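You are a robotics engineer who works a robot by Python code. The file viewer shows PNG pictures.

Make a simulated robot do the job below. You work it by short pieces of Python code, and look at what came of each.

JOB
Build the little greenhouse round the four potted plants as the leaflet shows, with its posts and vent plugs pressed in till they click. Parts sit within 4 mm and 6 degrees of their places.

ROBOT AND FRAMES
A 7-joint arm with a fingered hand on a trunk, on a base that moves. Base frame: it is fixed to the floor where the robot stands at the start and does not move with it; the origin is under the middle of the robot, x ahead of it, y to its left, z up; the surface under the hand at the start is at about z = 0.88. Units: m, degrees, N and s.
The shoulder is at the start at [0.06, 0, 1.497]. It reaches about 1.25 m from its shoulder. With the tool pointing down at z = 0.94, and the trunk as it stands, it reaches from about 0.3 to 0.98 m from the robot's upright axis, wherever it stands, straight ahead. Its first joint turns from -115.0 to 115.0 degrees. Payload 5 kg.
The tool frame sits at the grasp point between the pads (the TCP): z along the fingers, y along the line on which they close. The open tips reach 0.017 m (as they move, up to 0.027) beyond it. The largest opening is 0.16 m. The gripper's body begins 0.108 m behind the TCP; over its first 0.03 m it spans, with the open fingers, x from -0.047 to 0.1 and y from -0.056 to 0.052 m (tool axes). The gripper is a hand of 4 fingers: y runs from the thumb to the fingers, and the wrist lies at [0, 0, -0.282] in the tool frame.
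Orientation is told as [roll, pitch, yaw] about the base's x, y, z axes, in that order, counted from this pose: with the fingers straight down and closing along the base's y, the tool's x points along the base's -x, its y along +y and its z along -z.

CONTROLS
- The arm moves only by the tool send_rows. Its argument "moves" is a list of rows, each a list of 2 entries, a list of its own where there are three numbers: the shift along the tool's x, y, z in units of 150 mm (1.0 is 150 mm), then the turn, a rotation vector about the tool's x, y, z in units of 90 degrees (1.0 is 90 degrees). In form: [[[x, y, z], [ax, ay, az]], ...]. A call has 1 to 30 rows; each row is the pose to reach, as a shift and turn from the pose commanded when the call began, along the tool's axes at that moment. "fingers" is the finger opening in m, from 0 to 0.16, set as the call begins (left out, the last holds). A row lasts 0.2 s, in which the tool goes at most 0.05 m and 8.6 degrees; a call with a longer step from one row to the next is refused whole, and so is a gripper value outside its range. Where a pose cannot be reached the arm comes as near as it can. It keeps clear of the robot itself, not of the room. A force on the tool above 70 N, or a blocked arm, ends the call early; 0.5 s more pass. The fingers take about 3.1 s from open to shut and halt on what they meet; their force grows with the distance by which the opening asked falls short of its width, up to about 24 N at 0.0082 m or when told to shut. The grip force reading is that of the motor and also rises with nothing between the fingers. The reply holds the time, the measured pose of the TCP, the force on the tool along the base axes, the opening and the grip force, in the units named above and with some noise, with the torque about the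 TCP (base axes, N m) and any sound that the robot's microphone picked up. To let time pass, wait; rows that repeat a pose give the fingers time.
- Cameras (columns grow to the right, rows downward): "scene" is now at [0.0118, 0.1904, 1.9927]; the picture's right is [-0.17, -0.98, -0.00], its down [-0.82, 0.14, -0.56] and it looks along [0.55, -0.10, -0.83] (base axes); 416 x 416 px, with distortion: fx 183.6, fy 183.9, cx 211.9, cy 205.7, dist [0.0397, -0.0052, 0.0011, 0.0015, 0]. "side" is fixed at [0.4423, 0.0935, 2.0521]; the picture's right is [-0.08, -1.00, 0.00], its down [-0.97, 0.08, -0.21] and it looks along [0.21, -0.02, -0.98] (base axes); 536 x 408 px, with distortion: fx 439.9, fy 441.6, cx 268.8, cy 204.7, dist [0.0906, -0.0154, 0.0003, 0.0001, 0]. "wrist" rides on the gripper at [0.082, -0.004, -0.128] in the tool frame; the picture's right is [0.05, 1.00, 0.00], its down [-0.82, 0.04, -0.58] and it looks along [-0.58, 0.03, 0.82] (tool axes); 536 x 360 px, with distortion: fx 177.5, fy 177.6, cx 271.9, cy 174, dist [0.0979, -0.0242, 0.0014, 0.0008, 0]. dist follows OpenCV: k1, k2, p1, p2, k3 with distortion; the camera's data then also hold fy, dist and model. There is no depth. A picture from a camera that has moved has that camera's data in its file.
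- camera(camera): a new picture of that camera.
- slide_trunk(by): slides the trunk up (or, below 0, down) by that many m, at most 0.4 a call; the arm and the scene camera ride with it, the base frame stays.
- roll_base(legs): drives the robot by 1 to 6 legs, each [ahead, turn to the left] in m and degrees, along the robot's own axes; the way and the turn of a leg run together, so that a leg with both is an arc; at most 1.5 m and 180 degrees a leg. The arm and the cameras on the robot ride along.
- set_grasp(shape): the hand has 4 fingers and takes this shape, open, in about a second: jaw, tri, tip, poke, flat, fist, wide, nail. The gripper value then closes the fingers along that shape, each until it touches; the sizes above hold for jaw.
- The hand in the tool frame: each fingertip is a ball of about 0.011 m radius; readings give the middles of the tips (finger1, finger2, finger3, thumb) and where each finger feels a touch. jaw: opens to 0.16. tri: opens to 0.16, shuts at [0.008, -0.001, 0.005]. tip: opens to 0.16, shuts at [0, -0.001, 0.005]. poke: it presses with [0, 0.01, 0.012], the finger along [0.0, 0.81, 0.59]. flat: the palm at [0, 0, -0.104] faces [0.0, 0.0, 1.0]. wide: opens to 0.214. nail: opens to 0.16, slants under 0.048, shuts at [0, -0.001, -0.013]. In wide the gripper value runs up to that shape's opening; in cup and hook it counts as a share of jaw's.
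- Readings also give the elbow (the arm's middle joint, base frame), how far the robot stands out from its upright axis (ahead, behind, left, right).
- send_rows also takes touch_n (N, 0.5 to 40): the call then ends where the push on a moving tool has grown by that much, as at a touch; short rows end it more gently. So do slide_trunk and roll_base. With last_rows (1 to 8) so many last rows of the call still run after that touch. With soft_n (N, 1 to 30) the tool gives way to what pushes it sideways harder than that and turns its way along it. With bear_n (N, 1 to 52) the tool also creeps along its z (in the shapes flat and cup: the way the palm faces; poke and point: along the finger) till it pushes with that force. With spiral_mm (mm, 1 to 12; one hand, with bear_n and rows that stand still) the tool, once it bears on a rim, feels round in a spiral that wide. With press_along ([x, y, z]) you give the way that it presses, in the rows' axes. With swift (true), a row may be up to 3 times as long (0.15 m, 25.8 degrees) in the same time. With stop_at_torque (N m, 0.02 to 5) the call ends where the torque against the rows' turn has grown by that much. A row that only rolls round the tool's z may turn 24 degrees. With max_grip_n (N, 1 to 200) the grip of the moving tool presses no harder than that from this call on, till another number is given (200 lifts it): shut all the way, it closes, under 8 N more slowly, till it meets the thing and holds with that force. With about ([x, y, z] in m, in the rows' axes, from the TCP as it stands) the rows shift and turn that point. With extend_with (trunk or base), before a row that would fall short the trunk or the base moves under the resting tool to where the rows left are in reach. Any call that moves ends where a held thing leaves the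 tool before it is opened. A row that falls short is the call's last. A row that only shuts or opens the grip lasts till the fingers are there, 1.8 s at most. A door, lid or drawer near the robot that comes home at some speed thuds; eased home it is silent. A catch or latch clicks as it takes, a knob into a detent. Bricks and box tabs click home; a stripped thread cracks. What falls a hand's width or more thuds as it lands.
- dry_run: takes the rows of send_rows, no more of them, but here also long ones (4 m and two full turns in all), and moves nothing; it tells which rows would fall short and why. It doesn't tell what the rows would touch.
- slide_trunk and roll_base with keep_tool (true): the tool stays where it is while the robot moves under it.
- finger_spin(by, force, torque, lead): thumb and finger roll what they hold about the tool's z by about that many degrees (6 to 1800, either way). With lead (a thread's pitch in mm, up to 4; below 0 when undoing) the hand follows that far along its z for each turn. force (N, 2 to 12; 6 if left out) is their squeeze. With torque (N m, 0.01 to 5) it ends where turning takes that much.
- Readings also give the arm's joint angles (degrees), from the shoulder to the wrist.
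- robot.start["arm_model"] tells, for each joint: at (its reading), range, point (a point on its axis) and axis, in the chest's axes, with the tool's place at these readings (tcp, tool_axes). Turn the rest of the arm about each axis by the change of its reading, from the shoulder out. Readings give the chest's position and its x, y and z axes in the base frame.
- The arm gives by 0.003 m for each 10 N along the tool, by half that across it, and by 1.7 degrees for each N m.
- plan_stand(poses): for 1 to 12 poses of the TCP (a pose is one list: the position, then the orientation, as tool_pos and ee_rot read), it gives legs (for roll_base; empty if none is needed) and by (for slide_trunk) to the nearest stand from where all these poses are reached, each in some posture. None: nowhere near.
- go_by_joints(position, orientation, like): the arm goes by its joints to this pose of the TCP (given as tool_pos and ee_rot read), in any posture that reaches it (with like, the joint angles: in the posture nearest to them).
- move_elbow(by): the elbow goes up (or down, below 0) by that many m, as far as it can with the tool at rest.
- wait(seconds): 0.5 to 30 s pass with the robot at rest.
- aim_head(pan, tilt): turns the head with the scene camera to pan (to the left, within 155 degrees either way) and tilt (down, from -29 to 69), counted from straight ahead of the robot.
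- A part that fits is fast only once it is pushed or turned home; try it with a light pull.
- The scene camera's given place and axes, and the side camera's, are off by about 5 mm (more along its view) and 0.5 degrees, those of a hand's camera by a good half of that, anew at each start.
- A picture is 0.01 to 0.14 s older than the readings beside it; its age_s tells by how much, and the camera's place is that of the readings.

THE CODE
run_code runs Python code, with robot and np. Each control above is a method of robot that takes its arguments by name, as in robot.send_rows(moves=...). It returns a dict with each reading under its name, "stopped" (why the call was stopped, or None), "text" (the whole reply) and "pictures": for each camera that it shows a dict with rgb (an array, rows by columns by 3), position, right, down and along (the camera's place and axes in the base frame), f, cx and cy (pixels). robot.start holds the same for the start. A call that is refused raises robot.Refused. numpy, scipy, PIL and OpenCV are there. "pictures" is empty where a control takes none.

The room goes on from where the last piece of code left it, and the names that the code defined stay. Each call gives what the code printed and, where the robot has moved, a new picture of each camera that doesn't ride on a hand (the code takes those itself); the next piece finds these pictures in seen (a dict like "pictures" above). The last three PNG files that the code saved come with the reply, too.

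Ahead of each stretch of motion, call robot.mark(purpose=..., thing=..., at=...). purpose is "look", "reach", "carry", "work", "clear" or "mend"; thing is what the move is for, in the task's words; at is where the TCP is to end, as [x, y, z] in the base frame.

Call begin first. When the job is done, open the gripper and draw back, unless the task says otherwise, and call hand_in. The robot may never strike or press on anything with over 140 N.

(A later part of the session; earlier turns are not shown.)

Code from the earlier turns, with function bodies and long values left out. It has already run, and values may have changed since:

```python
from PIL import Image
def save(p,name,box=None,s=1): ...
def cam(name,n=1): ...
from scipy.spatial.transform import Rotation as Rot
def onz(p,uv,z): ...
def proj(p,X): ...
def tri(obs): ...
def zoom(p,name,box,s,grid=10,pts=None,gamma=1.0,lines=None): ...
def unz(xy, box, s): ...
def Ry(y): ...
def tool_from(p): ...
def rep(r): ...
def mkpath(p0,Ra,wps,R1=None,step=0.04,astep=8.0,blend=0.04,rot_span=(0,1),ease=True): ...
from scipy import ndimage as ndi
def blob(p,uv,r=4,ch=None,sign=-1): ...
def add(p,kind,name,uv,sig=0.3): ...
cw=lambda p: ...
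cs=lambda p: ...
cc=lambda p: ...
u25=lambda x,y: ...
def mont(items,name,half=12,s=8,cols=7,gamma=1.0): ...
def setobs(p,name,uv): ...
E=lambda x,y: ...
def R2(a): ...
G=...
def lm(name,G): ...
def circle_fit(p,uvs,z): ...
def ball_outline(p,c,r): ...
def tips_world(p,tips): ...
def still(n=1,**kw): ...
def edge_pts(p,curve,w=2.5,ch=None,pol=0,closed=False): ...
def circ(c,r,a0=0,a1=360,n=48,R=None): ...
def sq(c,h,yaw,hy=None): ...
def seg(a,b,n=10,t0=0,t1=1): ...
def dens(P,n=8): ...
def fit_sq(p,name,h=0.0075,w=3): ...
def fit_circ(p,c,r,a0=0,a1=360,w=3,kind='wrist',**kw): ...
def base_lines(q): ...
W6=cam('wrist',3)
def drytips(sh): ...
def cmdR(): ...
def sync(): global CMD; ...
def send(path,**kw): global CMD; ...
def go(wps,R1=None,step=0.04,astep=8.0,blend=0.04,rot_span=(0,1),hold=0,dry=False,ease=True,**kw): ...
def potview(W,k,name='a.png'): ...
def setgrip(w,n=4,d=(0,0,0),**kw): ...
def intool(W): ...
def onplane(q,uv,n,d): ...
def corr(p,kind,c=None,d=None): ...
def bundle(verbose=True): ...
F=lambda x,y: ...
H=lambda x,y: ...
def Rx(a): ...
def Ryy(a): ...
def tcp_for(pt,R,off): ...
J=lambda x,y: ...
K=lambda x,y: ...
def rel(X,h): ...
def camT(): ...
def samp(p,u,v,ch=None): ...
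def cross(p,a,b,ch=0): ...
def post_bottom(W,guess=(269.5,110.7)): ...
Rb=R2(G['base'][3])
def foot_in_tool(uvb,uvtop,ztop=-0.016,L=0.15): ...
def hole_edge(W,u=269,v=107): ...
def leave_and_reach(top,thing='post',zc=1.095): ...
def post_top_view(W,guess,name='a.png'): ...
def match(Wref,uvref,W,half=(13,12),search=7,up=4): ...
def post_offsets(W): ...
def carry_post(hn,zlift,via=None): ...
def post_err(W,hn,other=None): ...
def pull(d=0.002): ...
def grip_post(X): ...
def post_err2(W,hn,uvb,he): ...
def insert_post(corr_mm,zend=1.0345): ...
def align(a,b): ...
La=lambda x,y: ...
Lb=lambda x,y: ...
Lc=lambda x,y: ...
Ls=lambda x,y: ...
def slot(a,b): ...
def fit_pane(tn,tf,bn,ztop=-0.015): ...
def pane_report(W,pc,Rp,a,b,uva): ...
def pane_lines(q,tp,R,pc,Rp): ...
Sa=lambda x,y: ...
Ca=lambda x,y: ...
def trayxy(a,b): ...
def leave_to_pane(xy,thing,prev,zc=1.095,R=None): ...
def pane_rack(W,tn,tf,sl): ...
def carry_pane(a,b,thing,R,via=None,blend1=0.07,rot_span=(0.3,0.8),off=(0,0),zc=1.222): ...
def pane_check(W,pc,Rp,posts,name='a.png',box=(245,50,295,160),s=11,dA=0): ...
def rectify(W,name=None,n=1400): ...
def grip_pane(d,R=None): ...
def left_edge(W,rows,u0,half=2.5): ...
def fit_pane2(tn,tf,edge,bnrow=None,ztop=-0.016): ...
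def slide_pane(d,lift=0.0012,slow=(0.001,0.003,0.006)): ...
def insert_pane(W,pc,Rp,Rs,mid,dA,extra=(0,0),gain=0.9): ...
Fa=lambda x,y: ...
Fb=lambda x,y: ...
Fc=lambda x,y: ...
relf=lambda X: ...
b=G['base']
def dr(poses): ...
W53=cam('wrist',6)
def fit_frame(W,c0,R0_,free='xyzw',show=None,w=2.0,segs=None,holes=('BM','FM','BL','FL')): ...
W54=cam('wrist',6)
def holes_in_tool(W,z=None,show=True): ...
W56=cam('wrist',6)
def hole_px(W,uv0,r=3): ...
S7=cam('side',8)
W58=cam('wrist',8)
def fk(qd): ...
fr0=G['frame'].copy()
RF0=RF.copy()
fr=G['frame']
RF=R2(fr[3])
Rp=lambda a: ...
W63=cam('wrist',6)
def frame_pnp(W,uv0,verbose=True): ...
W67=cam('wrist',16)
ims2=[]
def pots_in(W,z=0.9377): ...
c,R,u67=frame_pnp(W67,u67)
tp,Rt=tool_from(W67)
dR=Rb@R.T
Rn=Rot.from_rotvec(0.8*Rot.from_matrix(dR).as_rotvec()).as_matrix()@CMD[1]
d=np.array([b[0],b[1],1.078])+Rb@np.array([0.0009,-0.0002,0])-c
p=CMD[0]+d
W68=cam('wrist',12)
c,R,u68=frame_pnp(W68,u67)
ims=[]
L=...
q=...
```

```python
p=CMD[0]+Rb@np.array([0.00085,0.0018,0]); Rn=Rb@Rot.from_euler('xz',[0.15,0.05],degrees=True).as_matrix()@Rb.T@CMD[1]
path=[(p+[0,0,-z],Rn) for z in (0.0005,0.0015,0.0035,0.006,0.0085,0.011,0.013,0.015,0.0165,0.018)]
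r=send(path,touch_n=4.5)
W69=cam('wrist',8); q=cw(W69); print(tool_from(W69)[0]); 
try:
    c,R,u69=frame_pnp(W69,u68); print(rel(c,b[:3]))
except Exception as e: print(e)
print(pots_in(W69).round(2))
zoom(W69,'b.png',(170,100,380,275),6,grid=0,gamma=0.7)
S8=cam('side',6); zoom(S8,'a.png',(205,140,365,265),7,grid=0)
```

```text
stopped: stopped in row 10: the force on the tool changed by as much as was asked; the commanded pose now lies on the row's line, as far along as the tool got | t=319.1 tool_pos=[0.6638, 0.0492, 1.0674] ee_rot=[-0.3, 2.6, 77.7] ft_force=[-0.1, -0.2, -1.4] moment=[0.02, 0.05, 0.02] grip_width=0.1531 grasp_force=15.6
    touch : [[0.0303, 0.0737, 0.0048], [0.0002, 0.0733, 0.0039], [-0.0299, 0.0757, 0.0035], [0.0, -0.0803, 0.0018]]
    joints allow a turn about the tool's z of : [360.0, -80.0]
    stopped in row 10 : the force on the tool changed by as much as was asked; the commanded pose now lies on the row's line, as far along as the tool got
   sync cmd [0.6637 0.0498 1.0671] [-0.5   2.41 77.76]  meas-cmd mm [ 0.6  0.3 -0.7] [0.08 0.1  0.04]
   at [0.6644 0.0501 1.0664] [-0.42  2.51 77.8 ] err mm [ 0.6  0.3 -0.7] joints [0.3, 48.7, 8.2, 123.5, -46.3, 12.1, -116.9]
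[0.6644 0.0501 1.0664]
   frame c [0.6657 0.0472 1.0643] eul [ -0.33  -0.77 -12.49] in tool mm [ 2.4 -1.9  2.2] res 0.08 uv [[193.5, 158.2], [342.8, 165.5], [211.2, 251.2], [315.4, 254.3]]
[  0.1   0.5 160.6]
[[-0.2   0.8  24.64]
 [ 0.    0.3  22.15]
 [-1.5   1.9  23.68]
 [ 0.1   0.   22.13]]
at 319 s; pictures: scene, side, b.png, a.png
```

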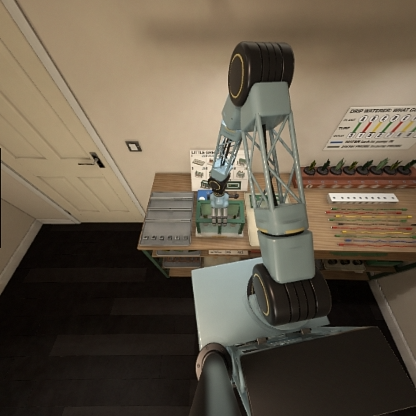

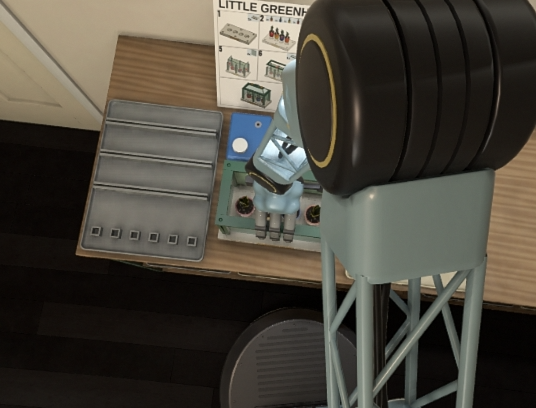

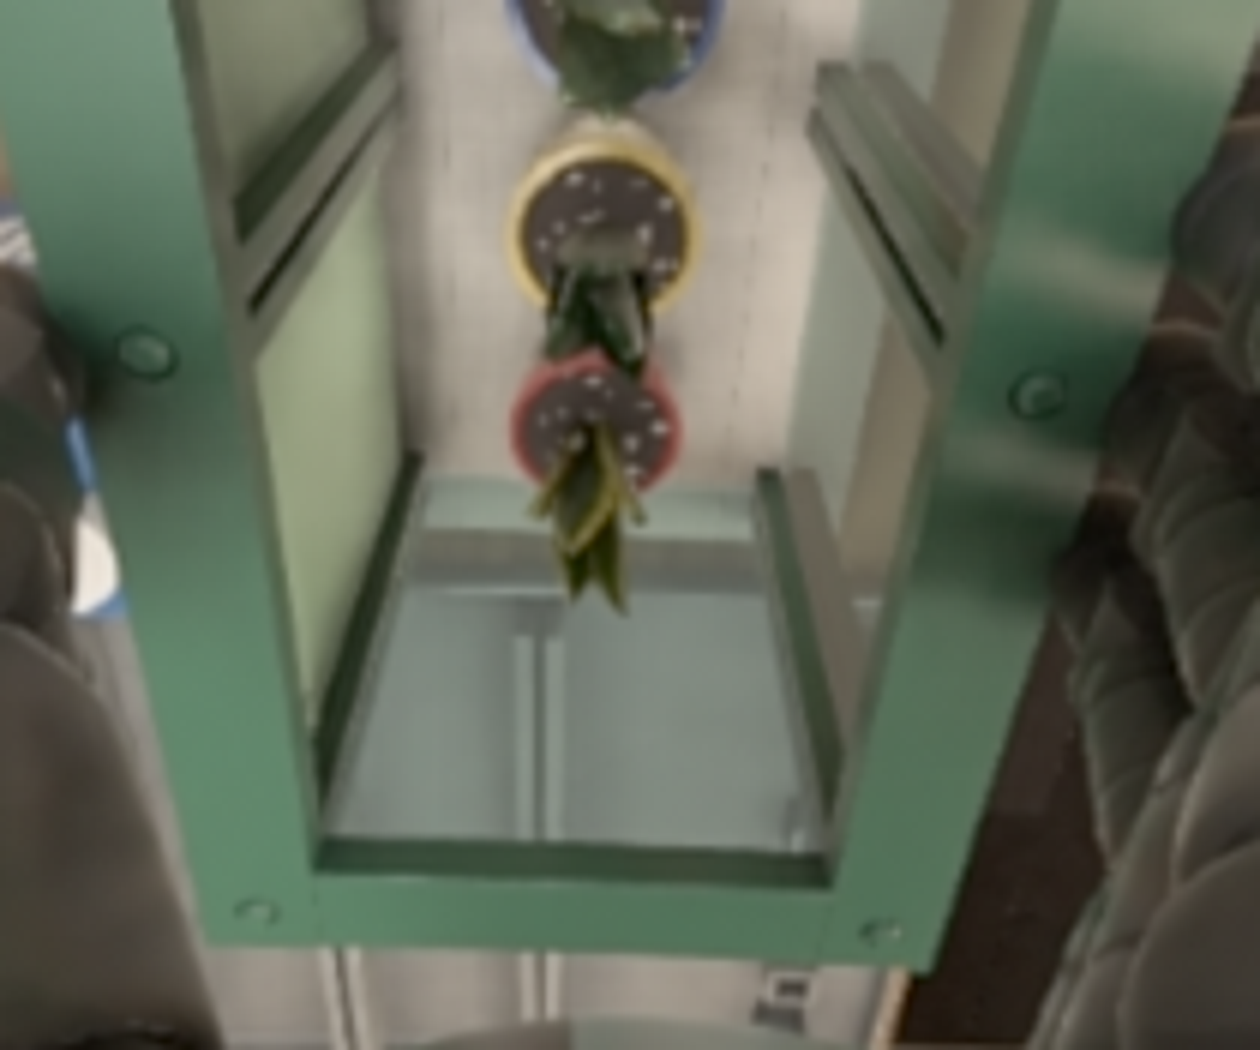

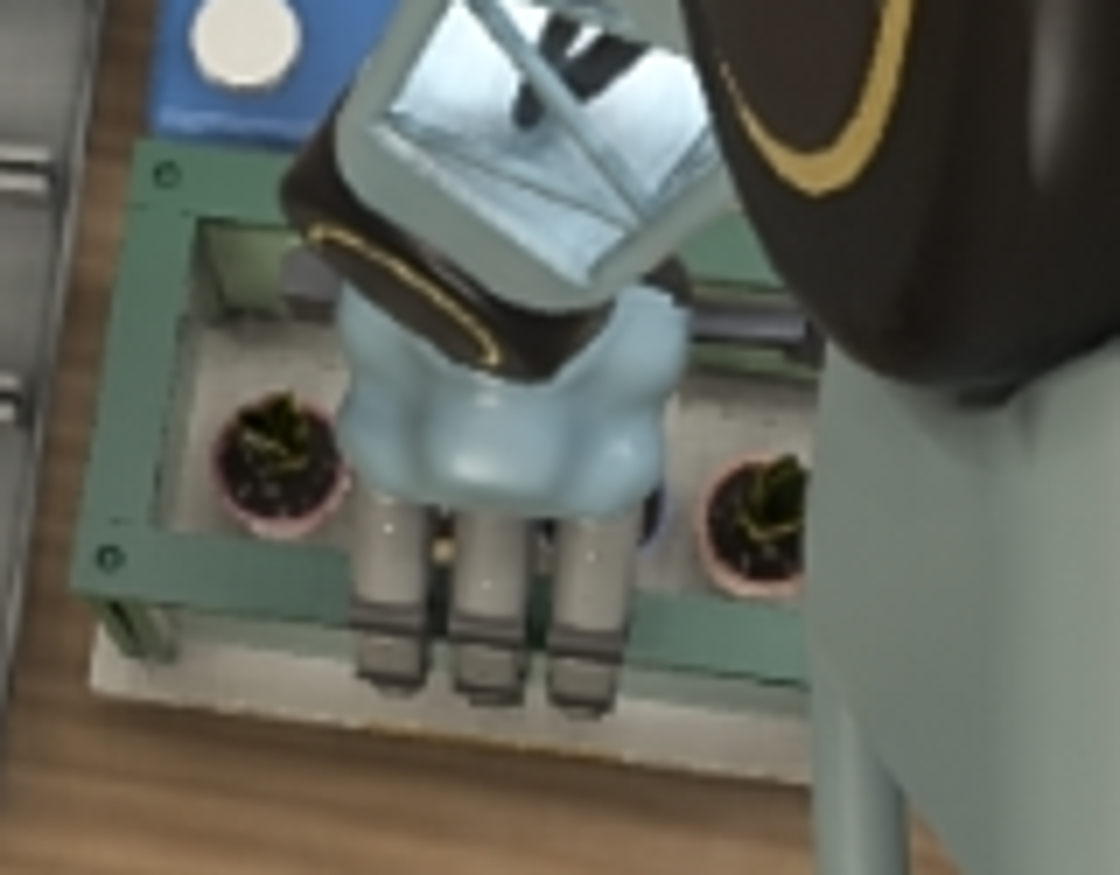

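```python
zoom(W58,'a.png',(55,0,215,160),7,grid=10,gamma=0.9)
zoom(W63,'b.png',(0,0,150,270),4.5,grid=10,gamma=0.9)
zoom(S7,'c.png',(360,128,470,192),12,grid=10)
```

```text
at 319 s; pictures: a.png, b.png, c.png
```

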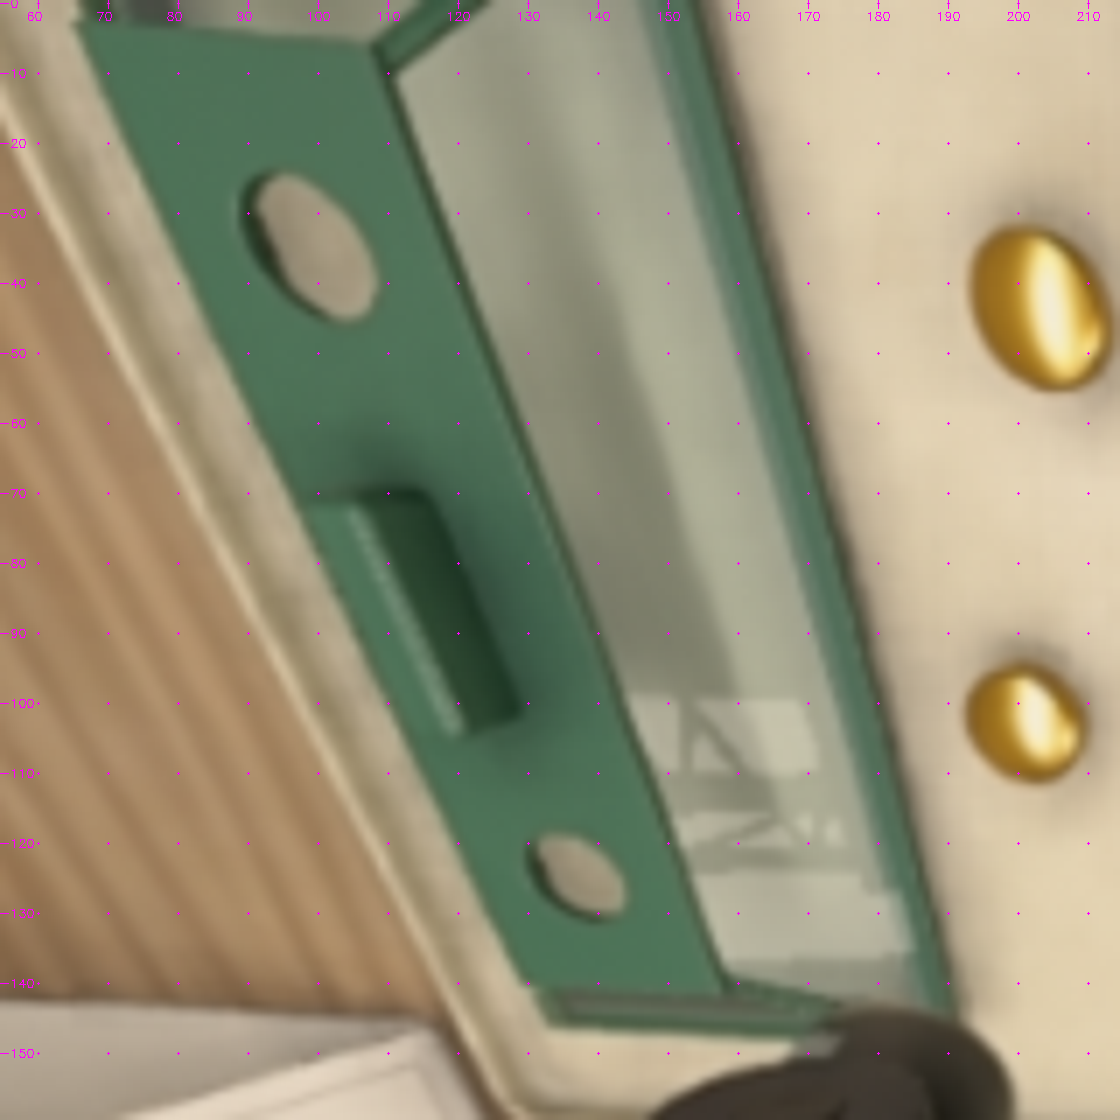

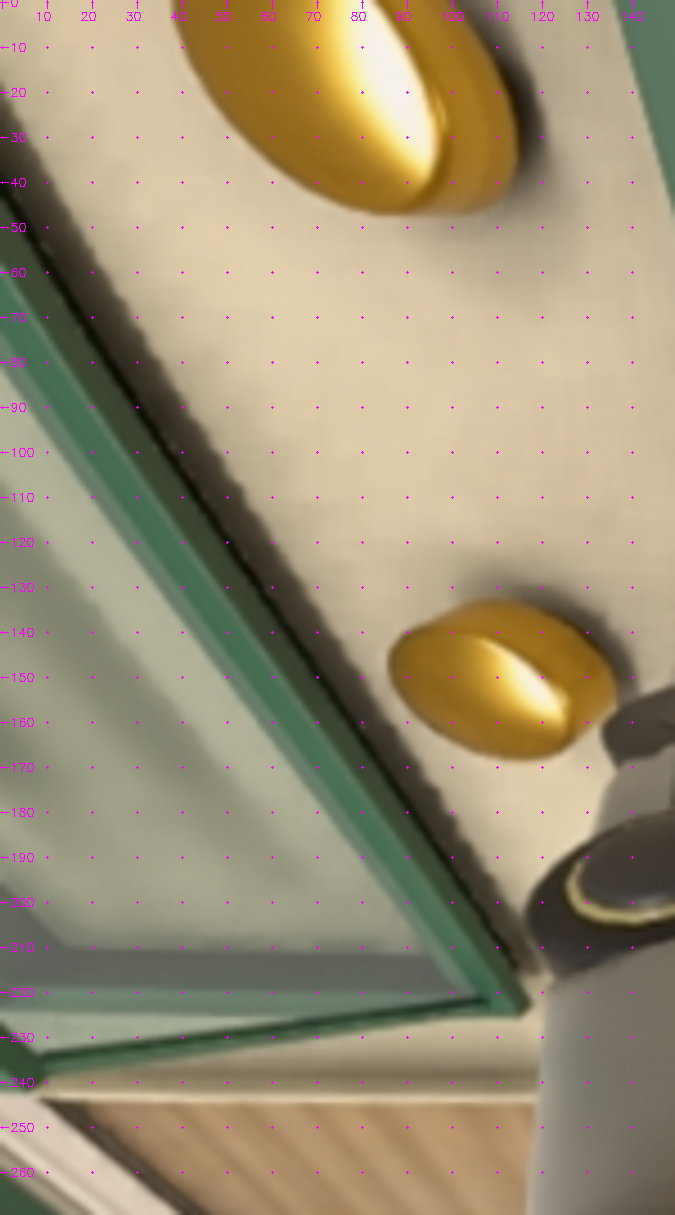

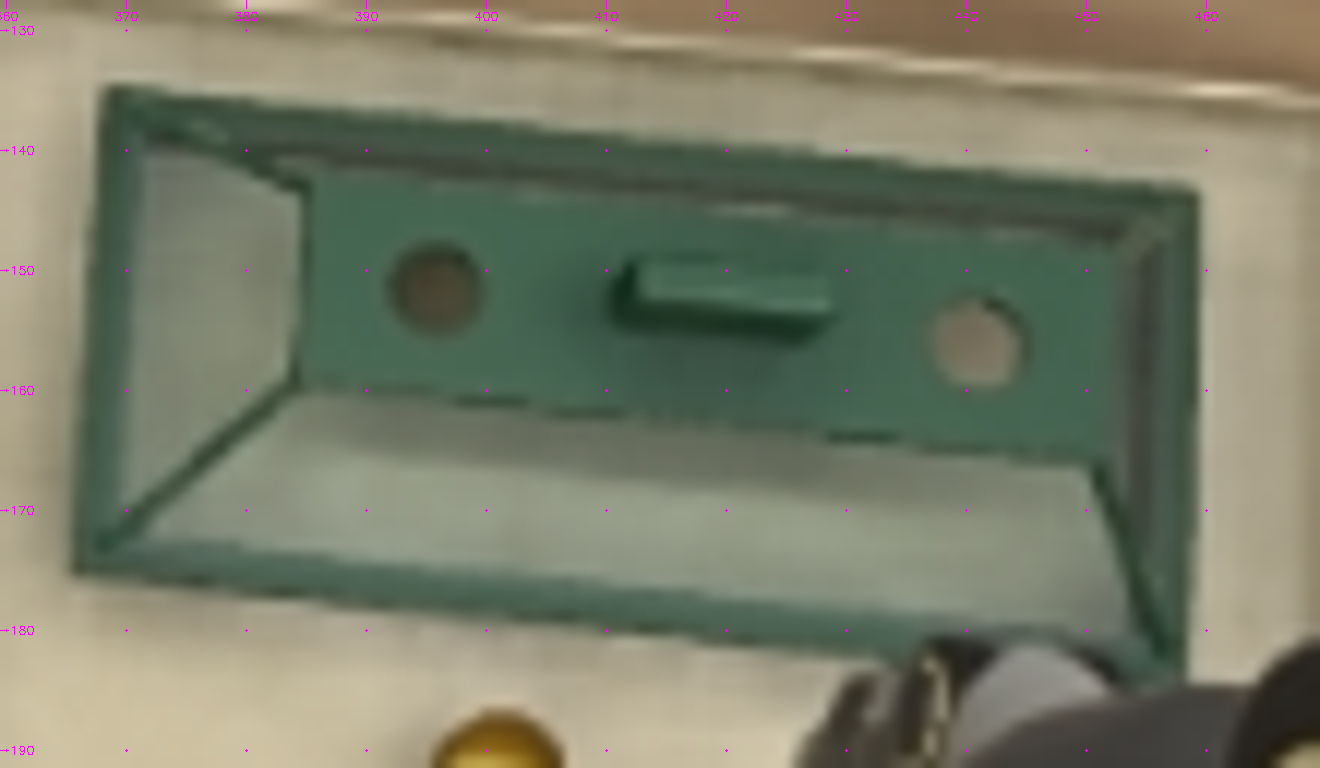

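```python
qs=cs(S7); q58=cw(W58); q53=cw(W53); q56=cw(W56); q63=cw(W63)
# correct W58's pose (taken while the arm swayed) with the frame's holes
P58=np.array([fr[:3]+RF@v for v in ([0.065,0,0],[-0.065,0,0],[0.065,0.13,0],[-0.065,0.13,0])])+[0.0006,-0.0002,0]
U58=np.array([[237.95,96.37],[309.62,100.31],[241.86,159.02],[299.24,161.55]])
X=onz(q58,U58,0.894); dd=(P58-X).mean(0); print(dd); q58['position']=q58['position']+dd
bs=(360,128); bw=(55,0)
F={'holeR':[(qs,unz((977,341),bs,12)),(q58,unz((308,246),bw,7))],
   'holeL':[(qs,unz((436,288),bs,12)),(q58,unz((577,877),bw,7))],
   'plateFL':[(qs,unz((300,383),bs,12)),(q58,unz((722,992),bw,7))],
   'plateBL':[(qs,unz((308,162),bs,12)),(q58,unz((533,987),bw,7))],
   'plateFR':[(qs,unz((1092,460),bs,12)),(q58,unz((372,45),bw,7))],
   'hTopFR':[(qs,unz((835,315),bs,12)),(q58,unz((355,503),bw,7))],
   'hTopFL':[(qs,unz((635,300),bs,12)),(q58,unz((462,738),bw,7))],
   'hBotFR':[(qs,unz((812,345),bs,12)),(q58,unz((428,488),bw,7))],
   'hBotFL':[(qs,unz((612,328),bs,12)),(q58,unz((522,715),bw,7))],
   'rimFL':[(qs,unz((72,572),bs,12)),(q63,unz((520,1015),(0,0),4.5))],
   'rimBL':[(qs,unz((107,87),bs,12)),(q58,unz((548,1027),bw,7))],
}
RP={}
for k,o in F.items():
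    X,e=tri(o); RP[k]=X; print(k,X,e)
print(onz(qs,unz((1198,190),bs,12),0.896))
d=RP['holeL']-RP['holeR']; print(np.linalg.norm(d),np.degrees(np.arctan2(-d[0],d[1])),(RP['holeL']+RP['holeR'])/2)
zoom(W54,'a.png',(50,35,150,115),12,grid=10)
zoom(W53,'b.png',(0,140,140,235),9,grid=10)
zoom(W6,'c.png',(365,90,435,150),14,grid=10)
```

```text
[ 0.0002  0.0036 -0.0001]
holeR [ 0.7733 -0.3853  0.9406] [array([ 0.2, -0.1]), array([0.5, 0.3])]
holeL [ 0.795  -0.2716  0.9412] [array([ 0.1, -0.1]), array([0.3, 0.1])]
plateFL [ 0.7764 -0.2397  0.9418] [array([ 0.2, -0.3]), array([0.6, 0.1])]
plateBL [ 0.8249 -0.2469  0.9399] [array([-0.4,  0.5]), array([-1.2, -0.2])]
plateFR [ 0.7469 -0.4088  0.9348] [array([ 0.5, -0.4]), array([1.6, 1.2])]
hTopFR [ 0.7753 -0.3475  0.9625] [array([ 0.2, -0.2]), array([0.8, 0.4])]
hTopFL [ 0.7826 -0.3066  0.9624] [array([ 0.3, -0.4]), array([1.1, 0.4])]
hBotFR [ 0.7741 -0.3485  0.9448] [array([ 0.1, -0.1]), array([0.3, 0.2])]
hBotFL [ 0.782  -0.3071  0.9447] [array([ 0.2, -0.3]), array([0.7, 0.3])]
rimFL [ 0.75   -0.1967  0.8962] [array([ 0.1, -0.2]), array([0.7, 0. ])]
rimBL [ 0.8636 -0.2186  0.897 ] [array([ 0.2, -0.3]), array([0.6, 0.1])]
[ 0.8173 -0.4581  0.896 ]
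0.11577948241931296 -10.807504908464894 [ 0.7841 -0.3284  0.9409]
at 319 s; pictures: a.png, b.png, c.png
```

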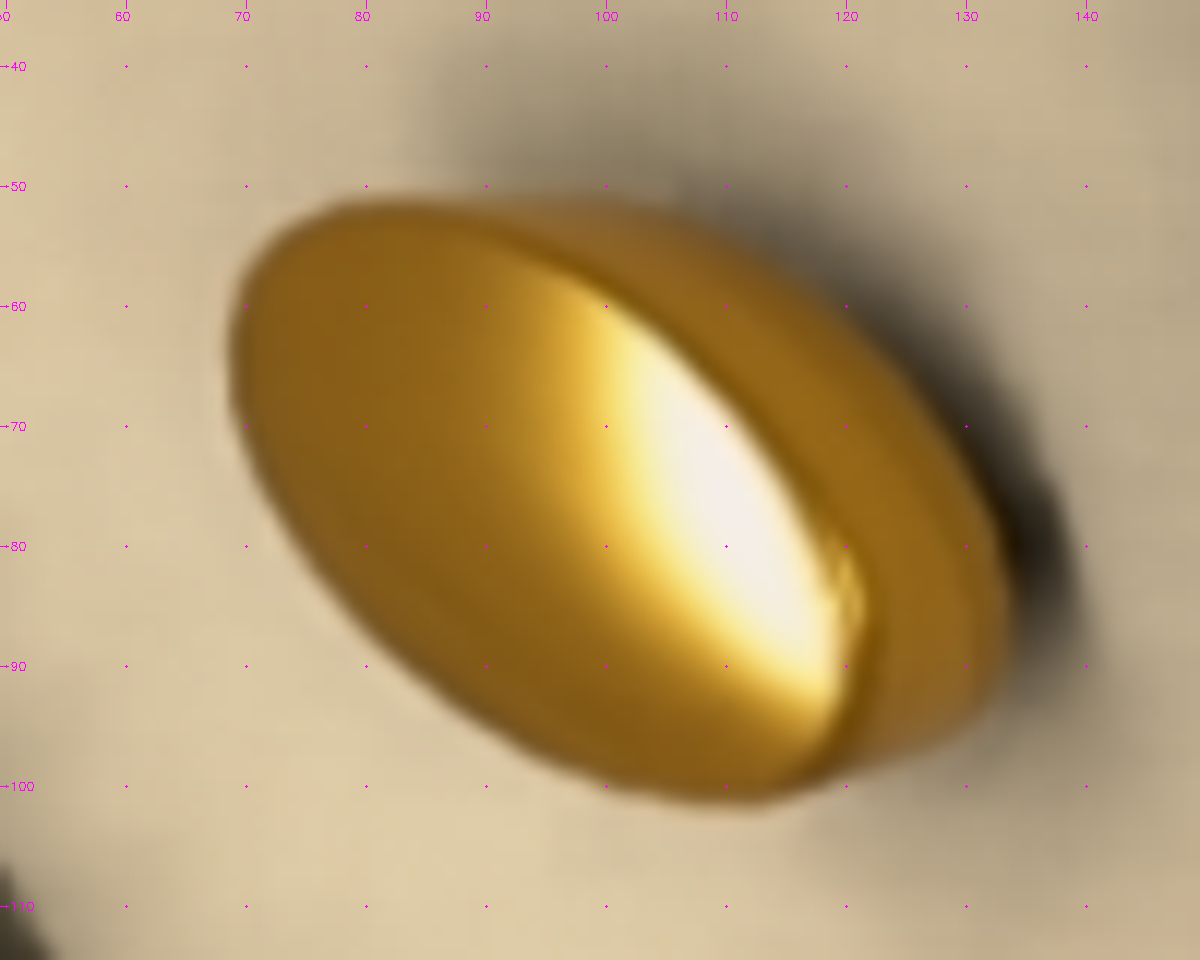

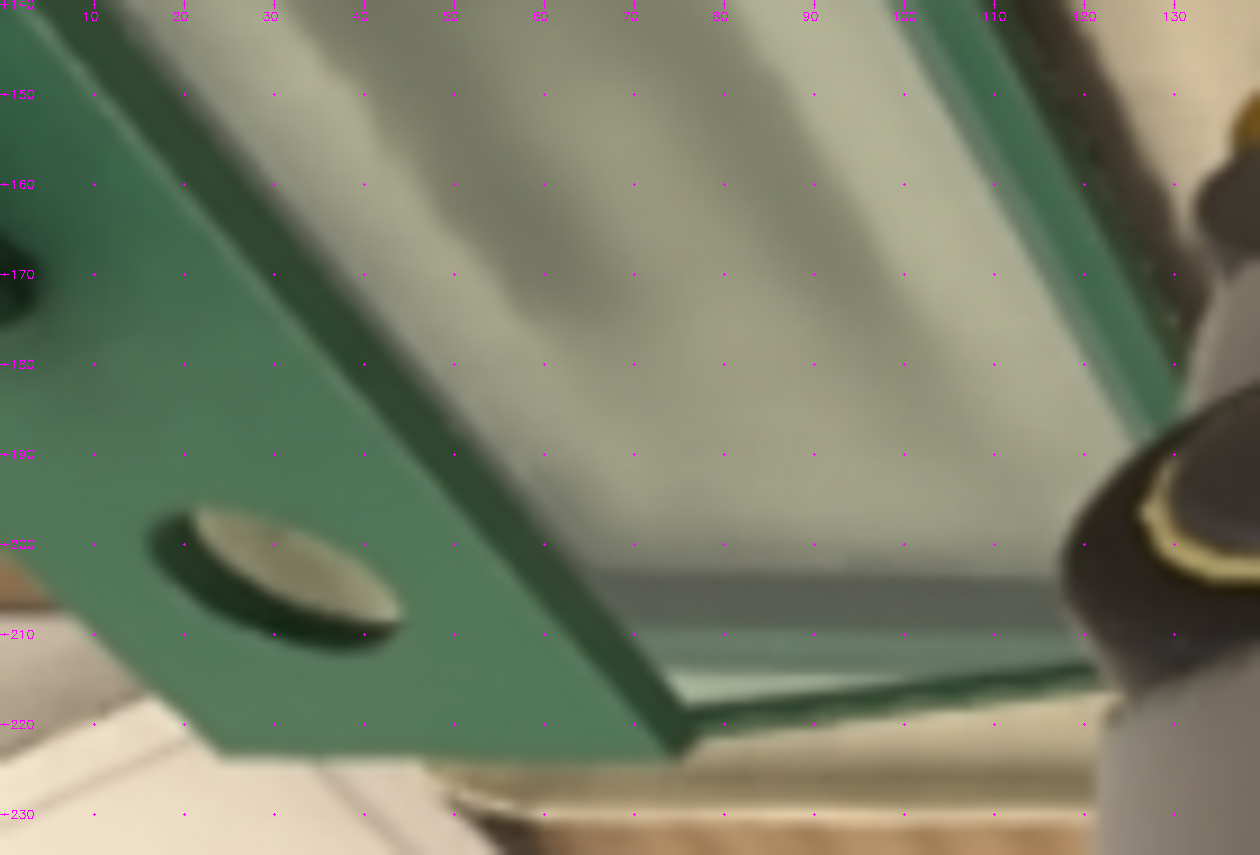

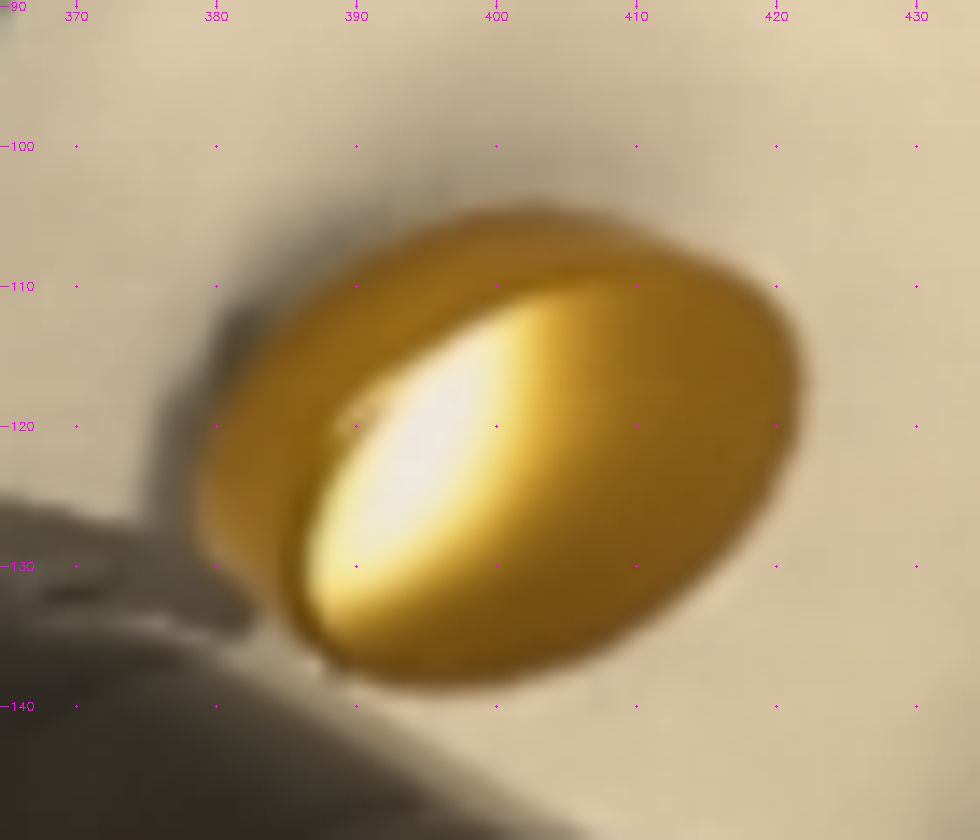

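```python
robot.mark(purpose='clear',thing='frame',at=[CMD[0][0],CMD[0][1],1.105])
p=CMD[0].copy(); Rc=CMD[1].copy(); ex=Rb[:,0]
r=send([(p+[0,0,-0.0015],Rc),(p+[0,0,-0.002]+0.0007*ex,Rc),(p+[0,0,-0.002]+0.0013*ex,Rc)],fingers=0.16); print(r['fingertips'],r.get('touch'))
r=send([(p+[0,0,z]+0.0014*ex,Rc) for z in (0.005,0.02,0.04)])
W70=cam('wrist',8); zoom(W70,'b.png',(170,80,380,255),6,grid=0,gamma=0.7)
r=rep(robot.set_grasp(shape='tri')); print(r['fingertips'])
W71=cam('wrist',2); save(W71,'a.png',None,2.2)
```

```text
stopped: None | t=320.2 tool_pos=[0.6647, 0.0489, 1.065] ee_rot=[-0.4, 2.6, 77.8] ft_force=[-0.1, -1.0, 0.1] moment=[-0.01, -0.06, -0.04] grip_width=0.1583 grasp_force=0.0
    touch : [[0.0304, 0.0757, 0.0001], [-0.0002, 0.0759, -0.0022], [-0.0302, 0.0753, -0.003], [0.0001, -0.0776, 0.0001]]
    joints allow a turn about the tool's z of : [360.0, -80.0]
   at [0.6674 0.0485 1.0652] [-0.49  2.64 77.79] err mm [ 2.3 -1.   0.1] joints [0.2, 49.0, 8.0, 123.3, -46.5, 11.9, -116.8]
[[0.0302, 0.0859, 0.0075], [-0.0007, 0.0866, 0.0074], [-0.0301, 0.0869, 0.007], [-0.0003, -0.0922, 0.0058]] [[0.0304, 0.0757, 0.0001], [-0.0002, 0.0759, -0.0022], [-0.0302, 0.0753, -0.003], [0.0001, -0.0776, 0.0001]]
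stopped: None | t=321.4 tool_pos=[0.6645, 0.0506, 1.1072] ee_rot=[-0.5, 2.7, 77.8] ft_force=[-0.2, 0.4, 0.4] moment=[-0.02, -0.02, -0.01] grip_width=0.1603 grasp_force=0.1
    joints allow a turn about the tool's z of : [360.0, -80.0]
   at [0.6683 0.0488 1.1071] [-0.57  2.65 77.91] err mm [ 3.2 -0.7 -0. ] joints [4.2, 44.4, 12.7, 124.8, -44.9, 16.4, -119.1]
stopped: None | t=322.3 tool_pos=[0.6645, 0.0506, 1.1075] ee_rot=[-0.5, 2.7, 77.8] ft_force=[-0.4, 0.1, 0.3] moment=[0.01, 0.02, -0.01] grip_width=0.1603 grasp_force=0.1
[[0.0304, 0.0914, 0.0075], [-0.0003, 0.0901, 0.0071], [-0.0305, 0.1192, -0.0109], [0.0004, -0.0921, 0.0041]]
at 322 s; pictures: scene, side, b.png, a.png
```

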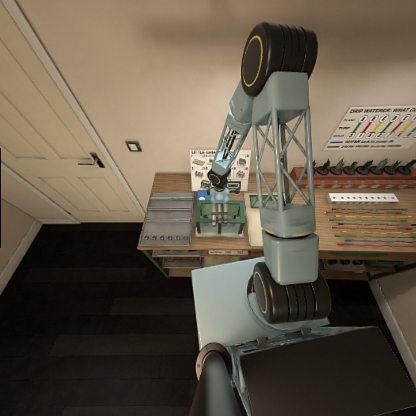

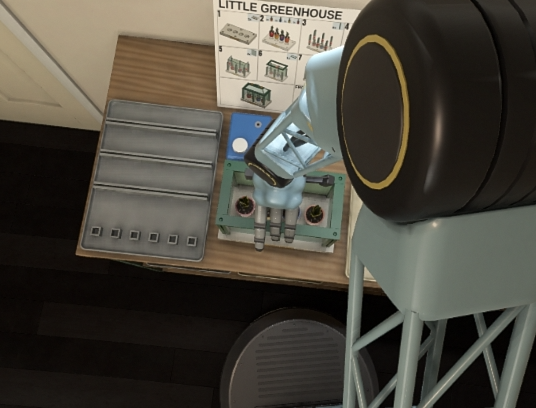

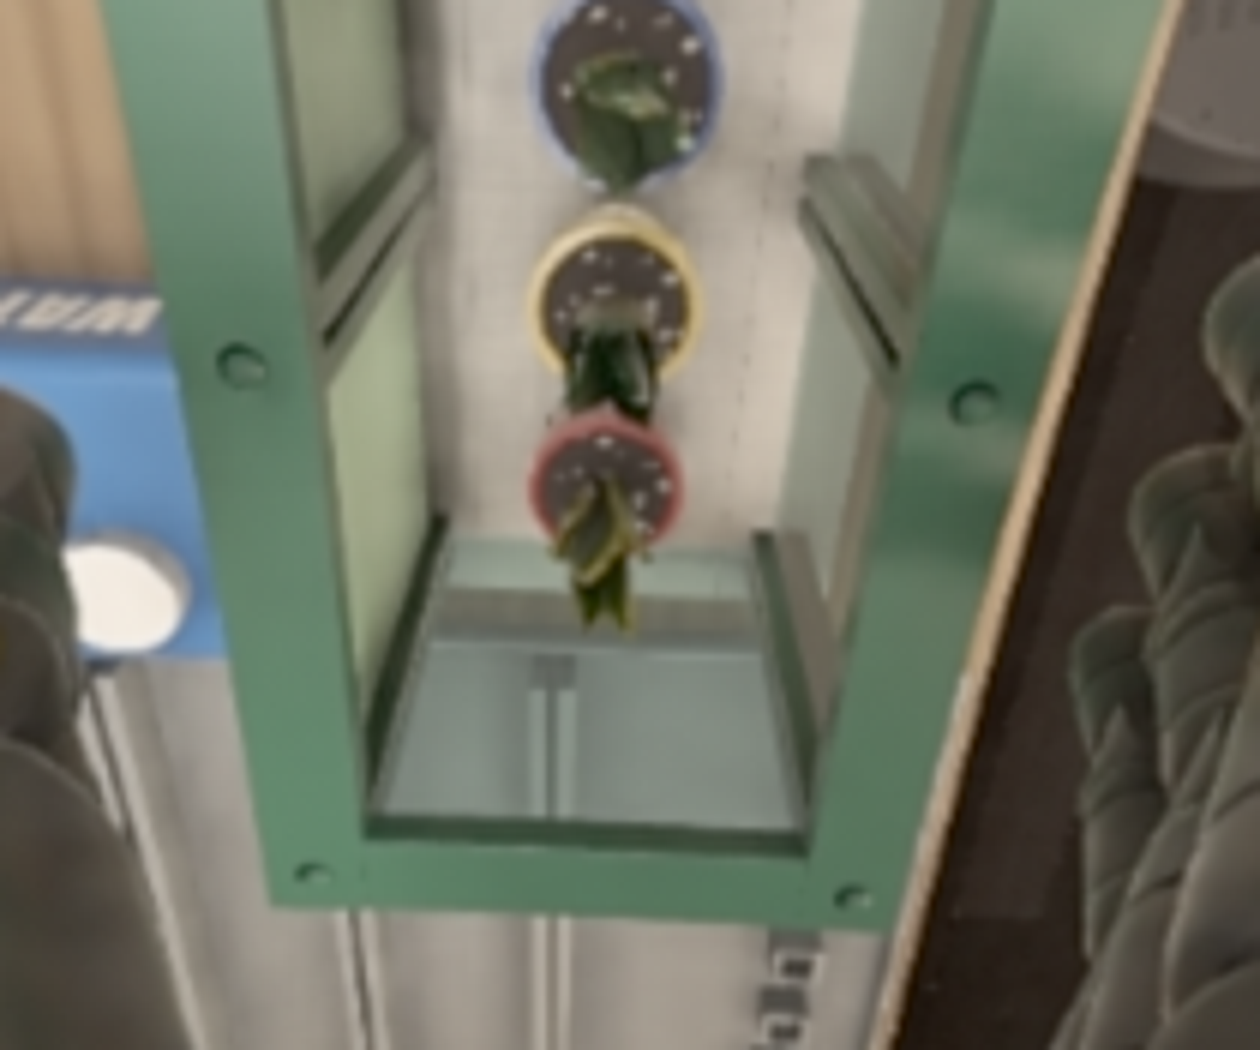

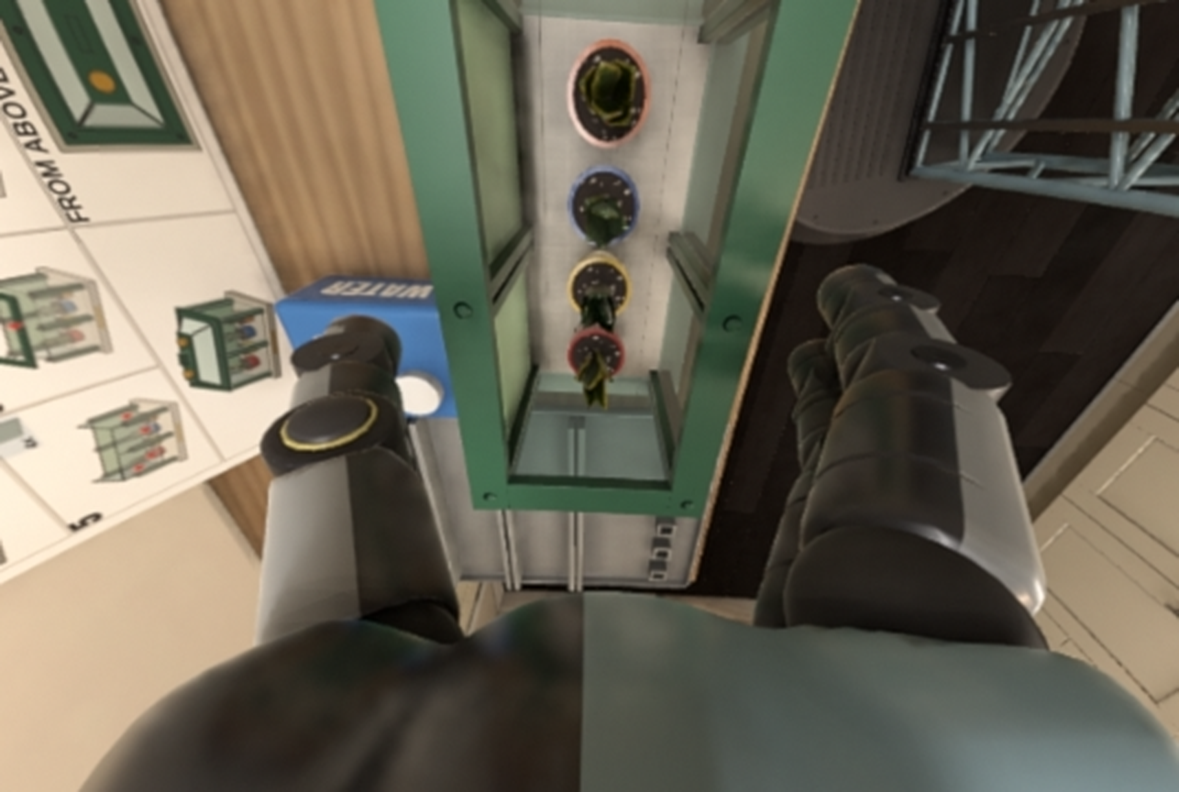

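```python
W71=cam('wrist',16); q=cw(W71)
def frame_edges(W,c0,R0_,free='xyzuvw',ymin=-0.085,verbose=True):
    q=cw(W); c=np.array(c0,float); R=R0_.copy(); ox,oy,ix,iy=0.077,0.142,0.053,0.118
    segs=[((ox,ymin),(ox,0.135)),((-ox,ymin),(-ox,0.135)),((-0.07,oy),(0.07,oy)),((-0.045,iy),(0.045,iy)),((ix,ymin),(ix,0.11)),((-ix,ymin),(-ix,0.11))]
    out=[]
    for a,b_ in segs:
        P=seg([*a,0],[*b_,0],24); uv=proj(q,c+P@R.T); ok=(uv[:,1]>3)&(uv[:,1]<355)
        e,s=edge_pts(W,uv[ok],1.3); X=(onplane(q,e,R[:,2],R[:,2]@c)-c)@R*1e3
        k=0 if a[0]==b_[0] else 1
        pf=np.polyfit(X[:,1-k],X[:,k],1); print(a,b_,'at0 %.2f slope(deg) %.2f sd %.2f'%(pf[1],np.degrees(pf[0]),np.std(X[:,k]-np.polyval(pf,X[:,1-k]))))
cF=np.array([b[0],b[1],1.063])
print('W71'); frame_edges(W71,cF,Rb)
print('W69'); frame_edges(W69,cF,Rb)
print('W54 ref'); frame_edges(W54,fr0[:3]+[0,0,0.0005],RF0)
print(pots_in(W71).round(2))
ims=[]
for Wx in (W69,W71):
    q=cw(Wx); rowi=[]
    for n in ['hBM','hFM','hBL','hFL']:
        u=proj(q,lm(n,G)*[1,1,0]+[0,0,1.063]); box=(int(u[0])-9,int(u[1])-9,int(u[0])+10,int(u[1])+10)
        rowi.append(zoom(Wx,None,box,16,grid=0,gamma=0.7))
    ims.append(np.hstack(rowi))
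Image.fromarray(np.vstack(ims)).save('a.png')
S9=cam('side',12); qs=cs(S9)
L=[proj(qs,sq(cF,0.077,b[3],0.142)),proj(qs,sq(cF,0.053,b[3],0.118))]
zoom(S9,'b.png',(205,145,365,260),7,grid=0,lines=L)
```

```text
W71
(0.077, -0.085) (0.077, 0.135) at0 78.36 slope(deg) 0.23 sd 0.01
(-0.077, -0.085) (-0.077, 0.135) at0 -77.58 slope(deg) -0.32 sd 1.05
(-0.07, 0.142) (0.07, 0.142) at0 143.71 slope(deg) -0.07 sd 0.38
(-0.045, 0.118) (0.045, 0.118) at0 119.36 slope(deg) -0.20 sd 0.29
(0.053, -0.085) (0.053, 0.11) at0 53.28 slope(deg) -0.21 sd 0.93
(-0.053, -0.085) (-0.053, 0.11) at0 -51.59 slope(deg) 0.24 sd 0.01
W69
(0.077, -0.085) (0.077, 0.135) at0 77.70 slope(deg) 0.10 sd 0.46
(-0.077, -0.085) (-0.077, 0.135) at0 -76.87 slope(deg) -0.13 sd 0.32
(-0.07, 0.142) (0.07, 0.142) at0 144.08 slope(deg) 0.05 sd 0.36
(-0.045, 0.118) (0.045, 0.118) at0 119.61 slope(deg) 0.27 sd 0.24
(0.053, -0.085) (0.053, 0.11) at0 53.16 slope(deg) -0.36 sd 0.91
(-0.053, -0.085) (-0.053, 0.11) at0 -52.82 slope(deg) -0.08 sd 0.19
W54 ref
(0.077, -0.085) (0.077, 0.135) at0 76.67 slope(deg) 0.08 sd 0.09
(-0.077, -0.085) (-0.077, 0.135) at0 -76.81 slope(deg) 0.19 sd 0.60
(-0.07, 0.142) (0.07, 0.142) at0 143.06 slope(deg) 0.60 sd 1.08
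(-0.045, 0.118) (0.045, 0.118) at0 117.24 slope(deg) -0.01 sd 0.36
(0.053, -0.085) (0.053, 0.11) at0 52.70 slope(deg) -0.19 sd 0.49
(-0.053, -0.085) (-0.053, 0.11) at0 -52.68 slope(deg) 0.11 sd 0.18
[[ 1.3   2.4  24.63]
 [ 1.7   0.5  22.13]
 [ 0.6   1.9  23.36]
 [ 1.9  -0.3  22.09]]
at 322 s; pictures: a.png, b.png
```

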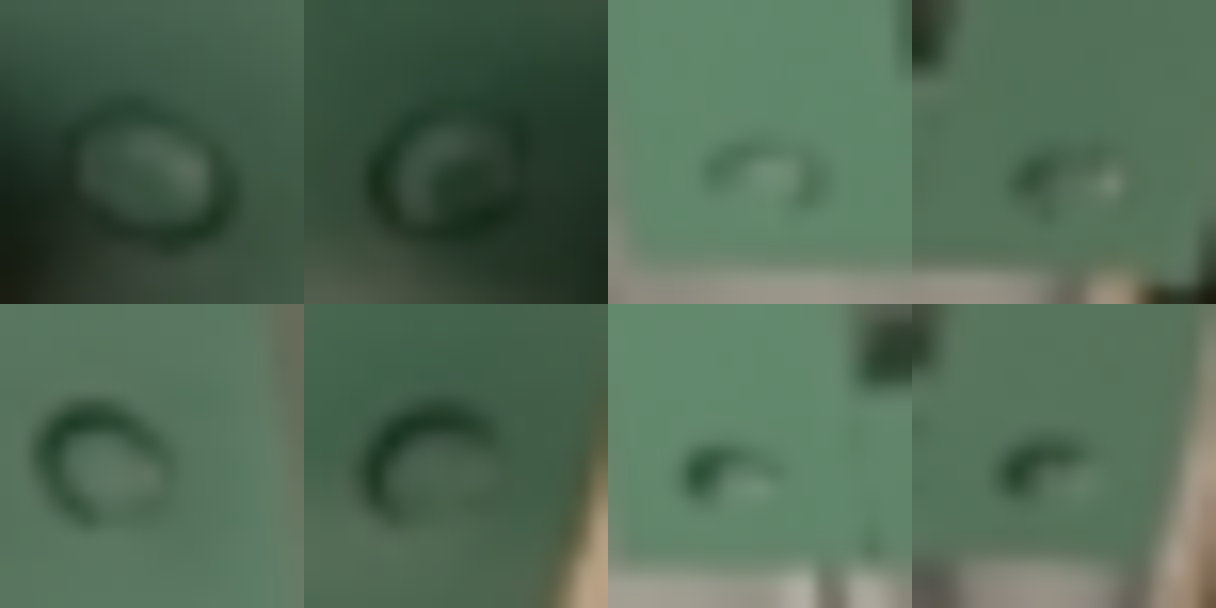

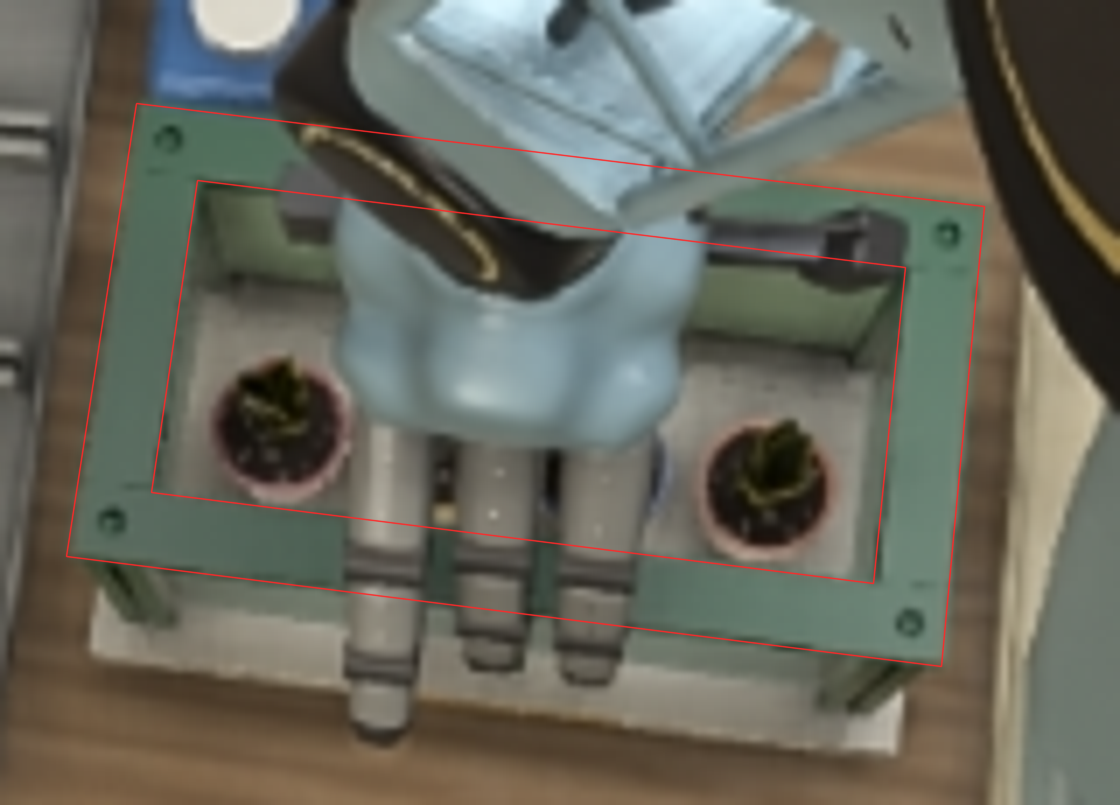

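```python
roofc=np.array([0.7843,-0.3284,0.9415]); YR=-10.8; RR=R2(YR)
Rg=Ry(YR+90)@Rx(-4); off=np.array([0,0,0.0055])
hov=tcp_for([roofc[0],roofc[1],0.99],Rg,off)
robot.mark(purpose='reach',thing='roof',at=list(tcp_for([roofc[0],roofc[1],0.955],Rg,off)))
sync()
r=go([[0.685,-0.01,1.125],[0.775,-0.30,1.115],hov],Rg,step=0.036,blend=[0.03,0.08],fingers=0.036)
print(r['fingertips'],r['elbow'])
W72=cam('wrist',10); q=cw(W72)
L=[proj(q,circ(roofc+RR@[0,s*0.058,0],0.0105)) for s in (1,-1)]
L+=[proj(q,sq(roofc+[0,0,0.0205],0.005,YR,0.021)),proj(q,dens(sq(roofc,0.024,YR,0.088))),proj(q,dens(sq(roofc+[0,0,-0.045],0.058,YR,0.123)))]
zoom(W72,'a.png',(150,0,400,270),4.5,grid=10,lines=L,gamma=0.8)
```

```text
sync cmd [0.6653 0.0493 1.1074] [-0.5   2.41 77.76]  meas-cmd mm [ 2.9 -0.6 -0. ] [-0.02  0.22  0.11]
stopped: None | t=325.8 tool_pos=[0.7855, -0.3303, 0.9925] ee_rot=[3.9, 0.1, 79.1] ft_force=[0.5, -0.4, 0.5] moment=[0.01, -0.02, -0.01] grip_width=0.0357 grasp_force=0.0
    joints allow a turn about the tool's z of : [360.0, -20.0]
   at [ 0.788  -0.3313  0.9912] [ 3.96  0.14 78.91] err mm [ 3.3 -2.9 -4.3] joints [45.4, 70.2, 26.7, 86.0, -45.3, 39.2, -164.9]
[[0.0298, 0.0283, 0.0056], [0.0001, 0.0279, 0.0048], [-0.0297, 0.1254, -0.0144], [0.0002, -0.0315, 0.0054]] [0.5101, -0.3314, 1.6313]
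at 326 s; pictures: scene, side, a.png
```

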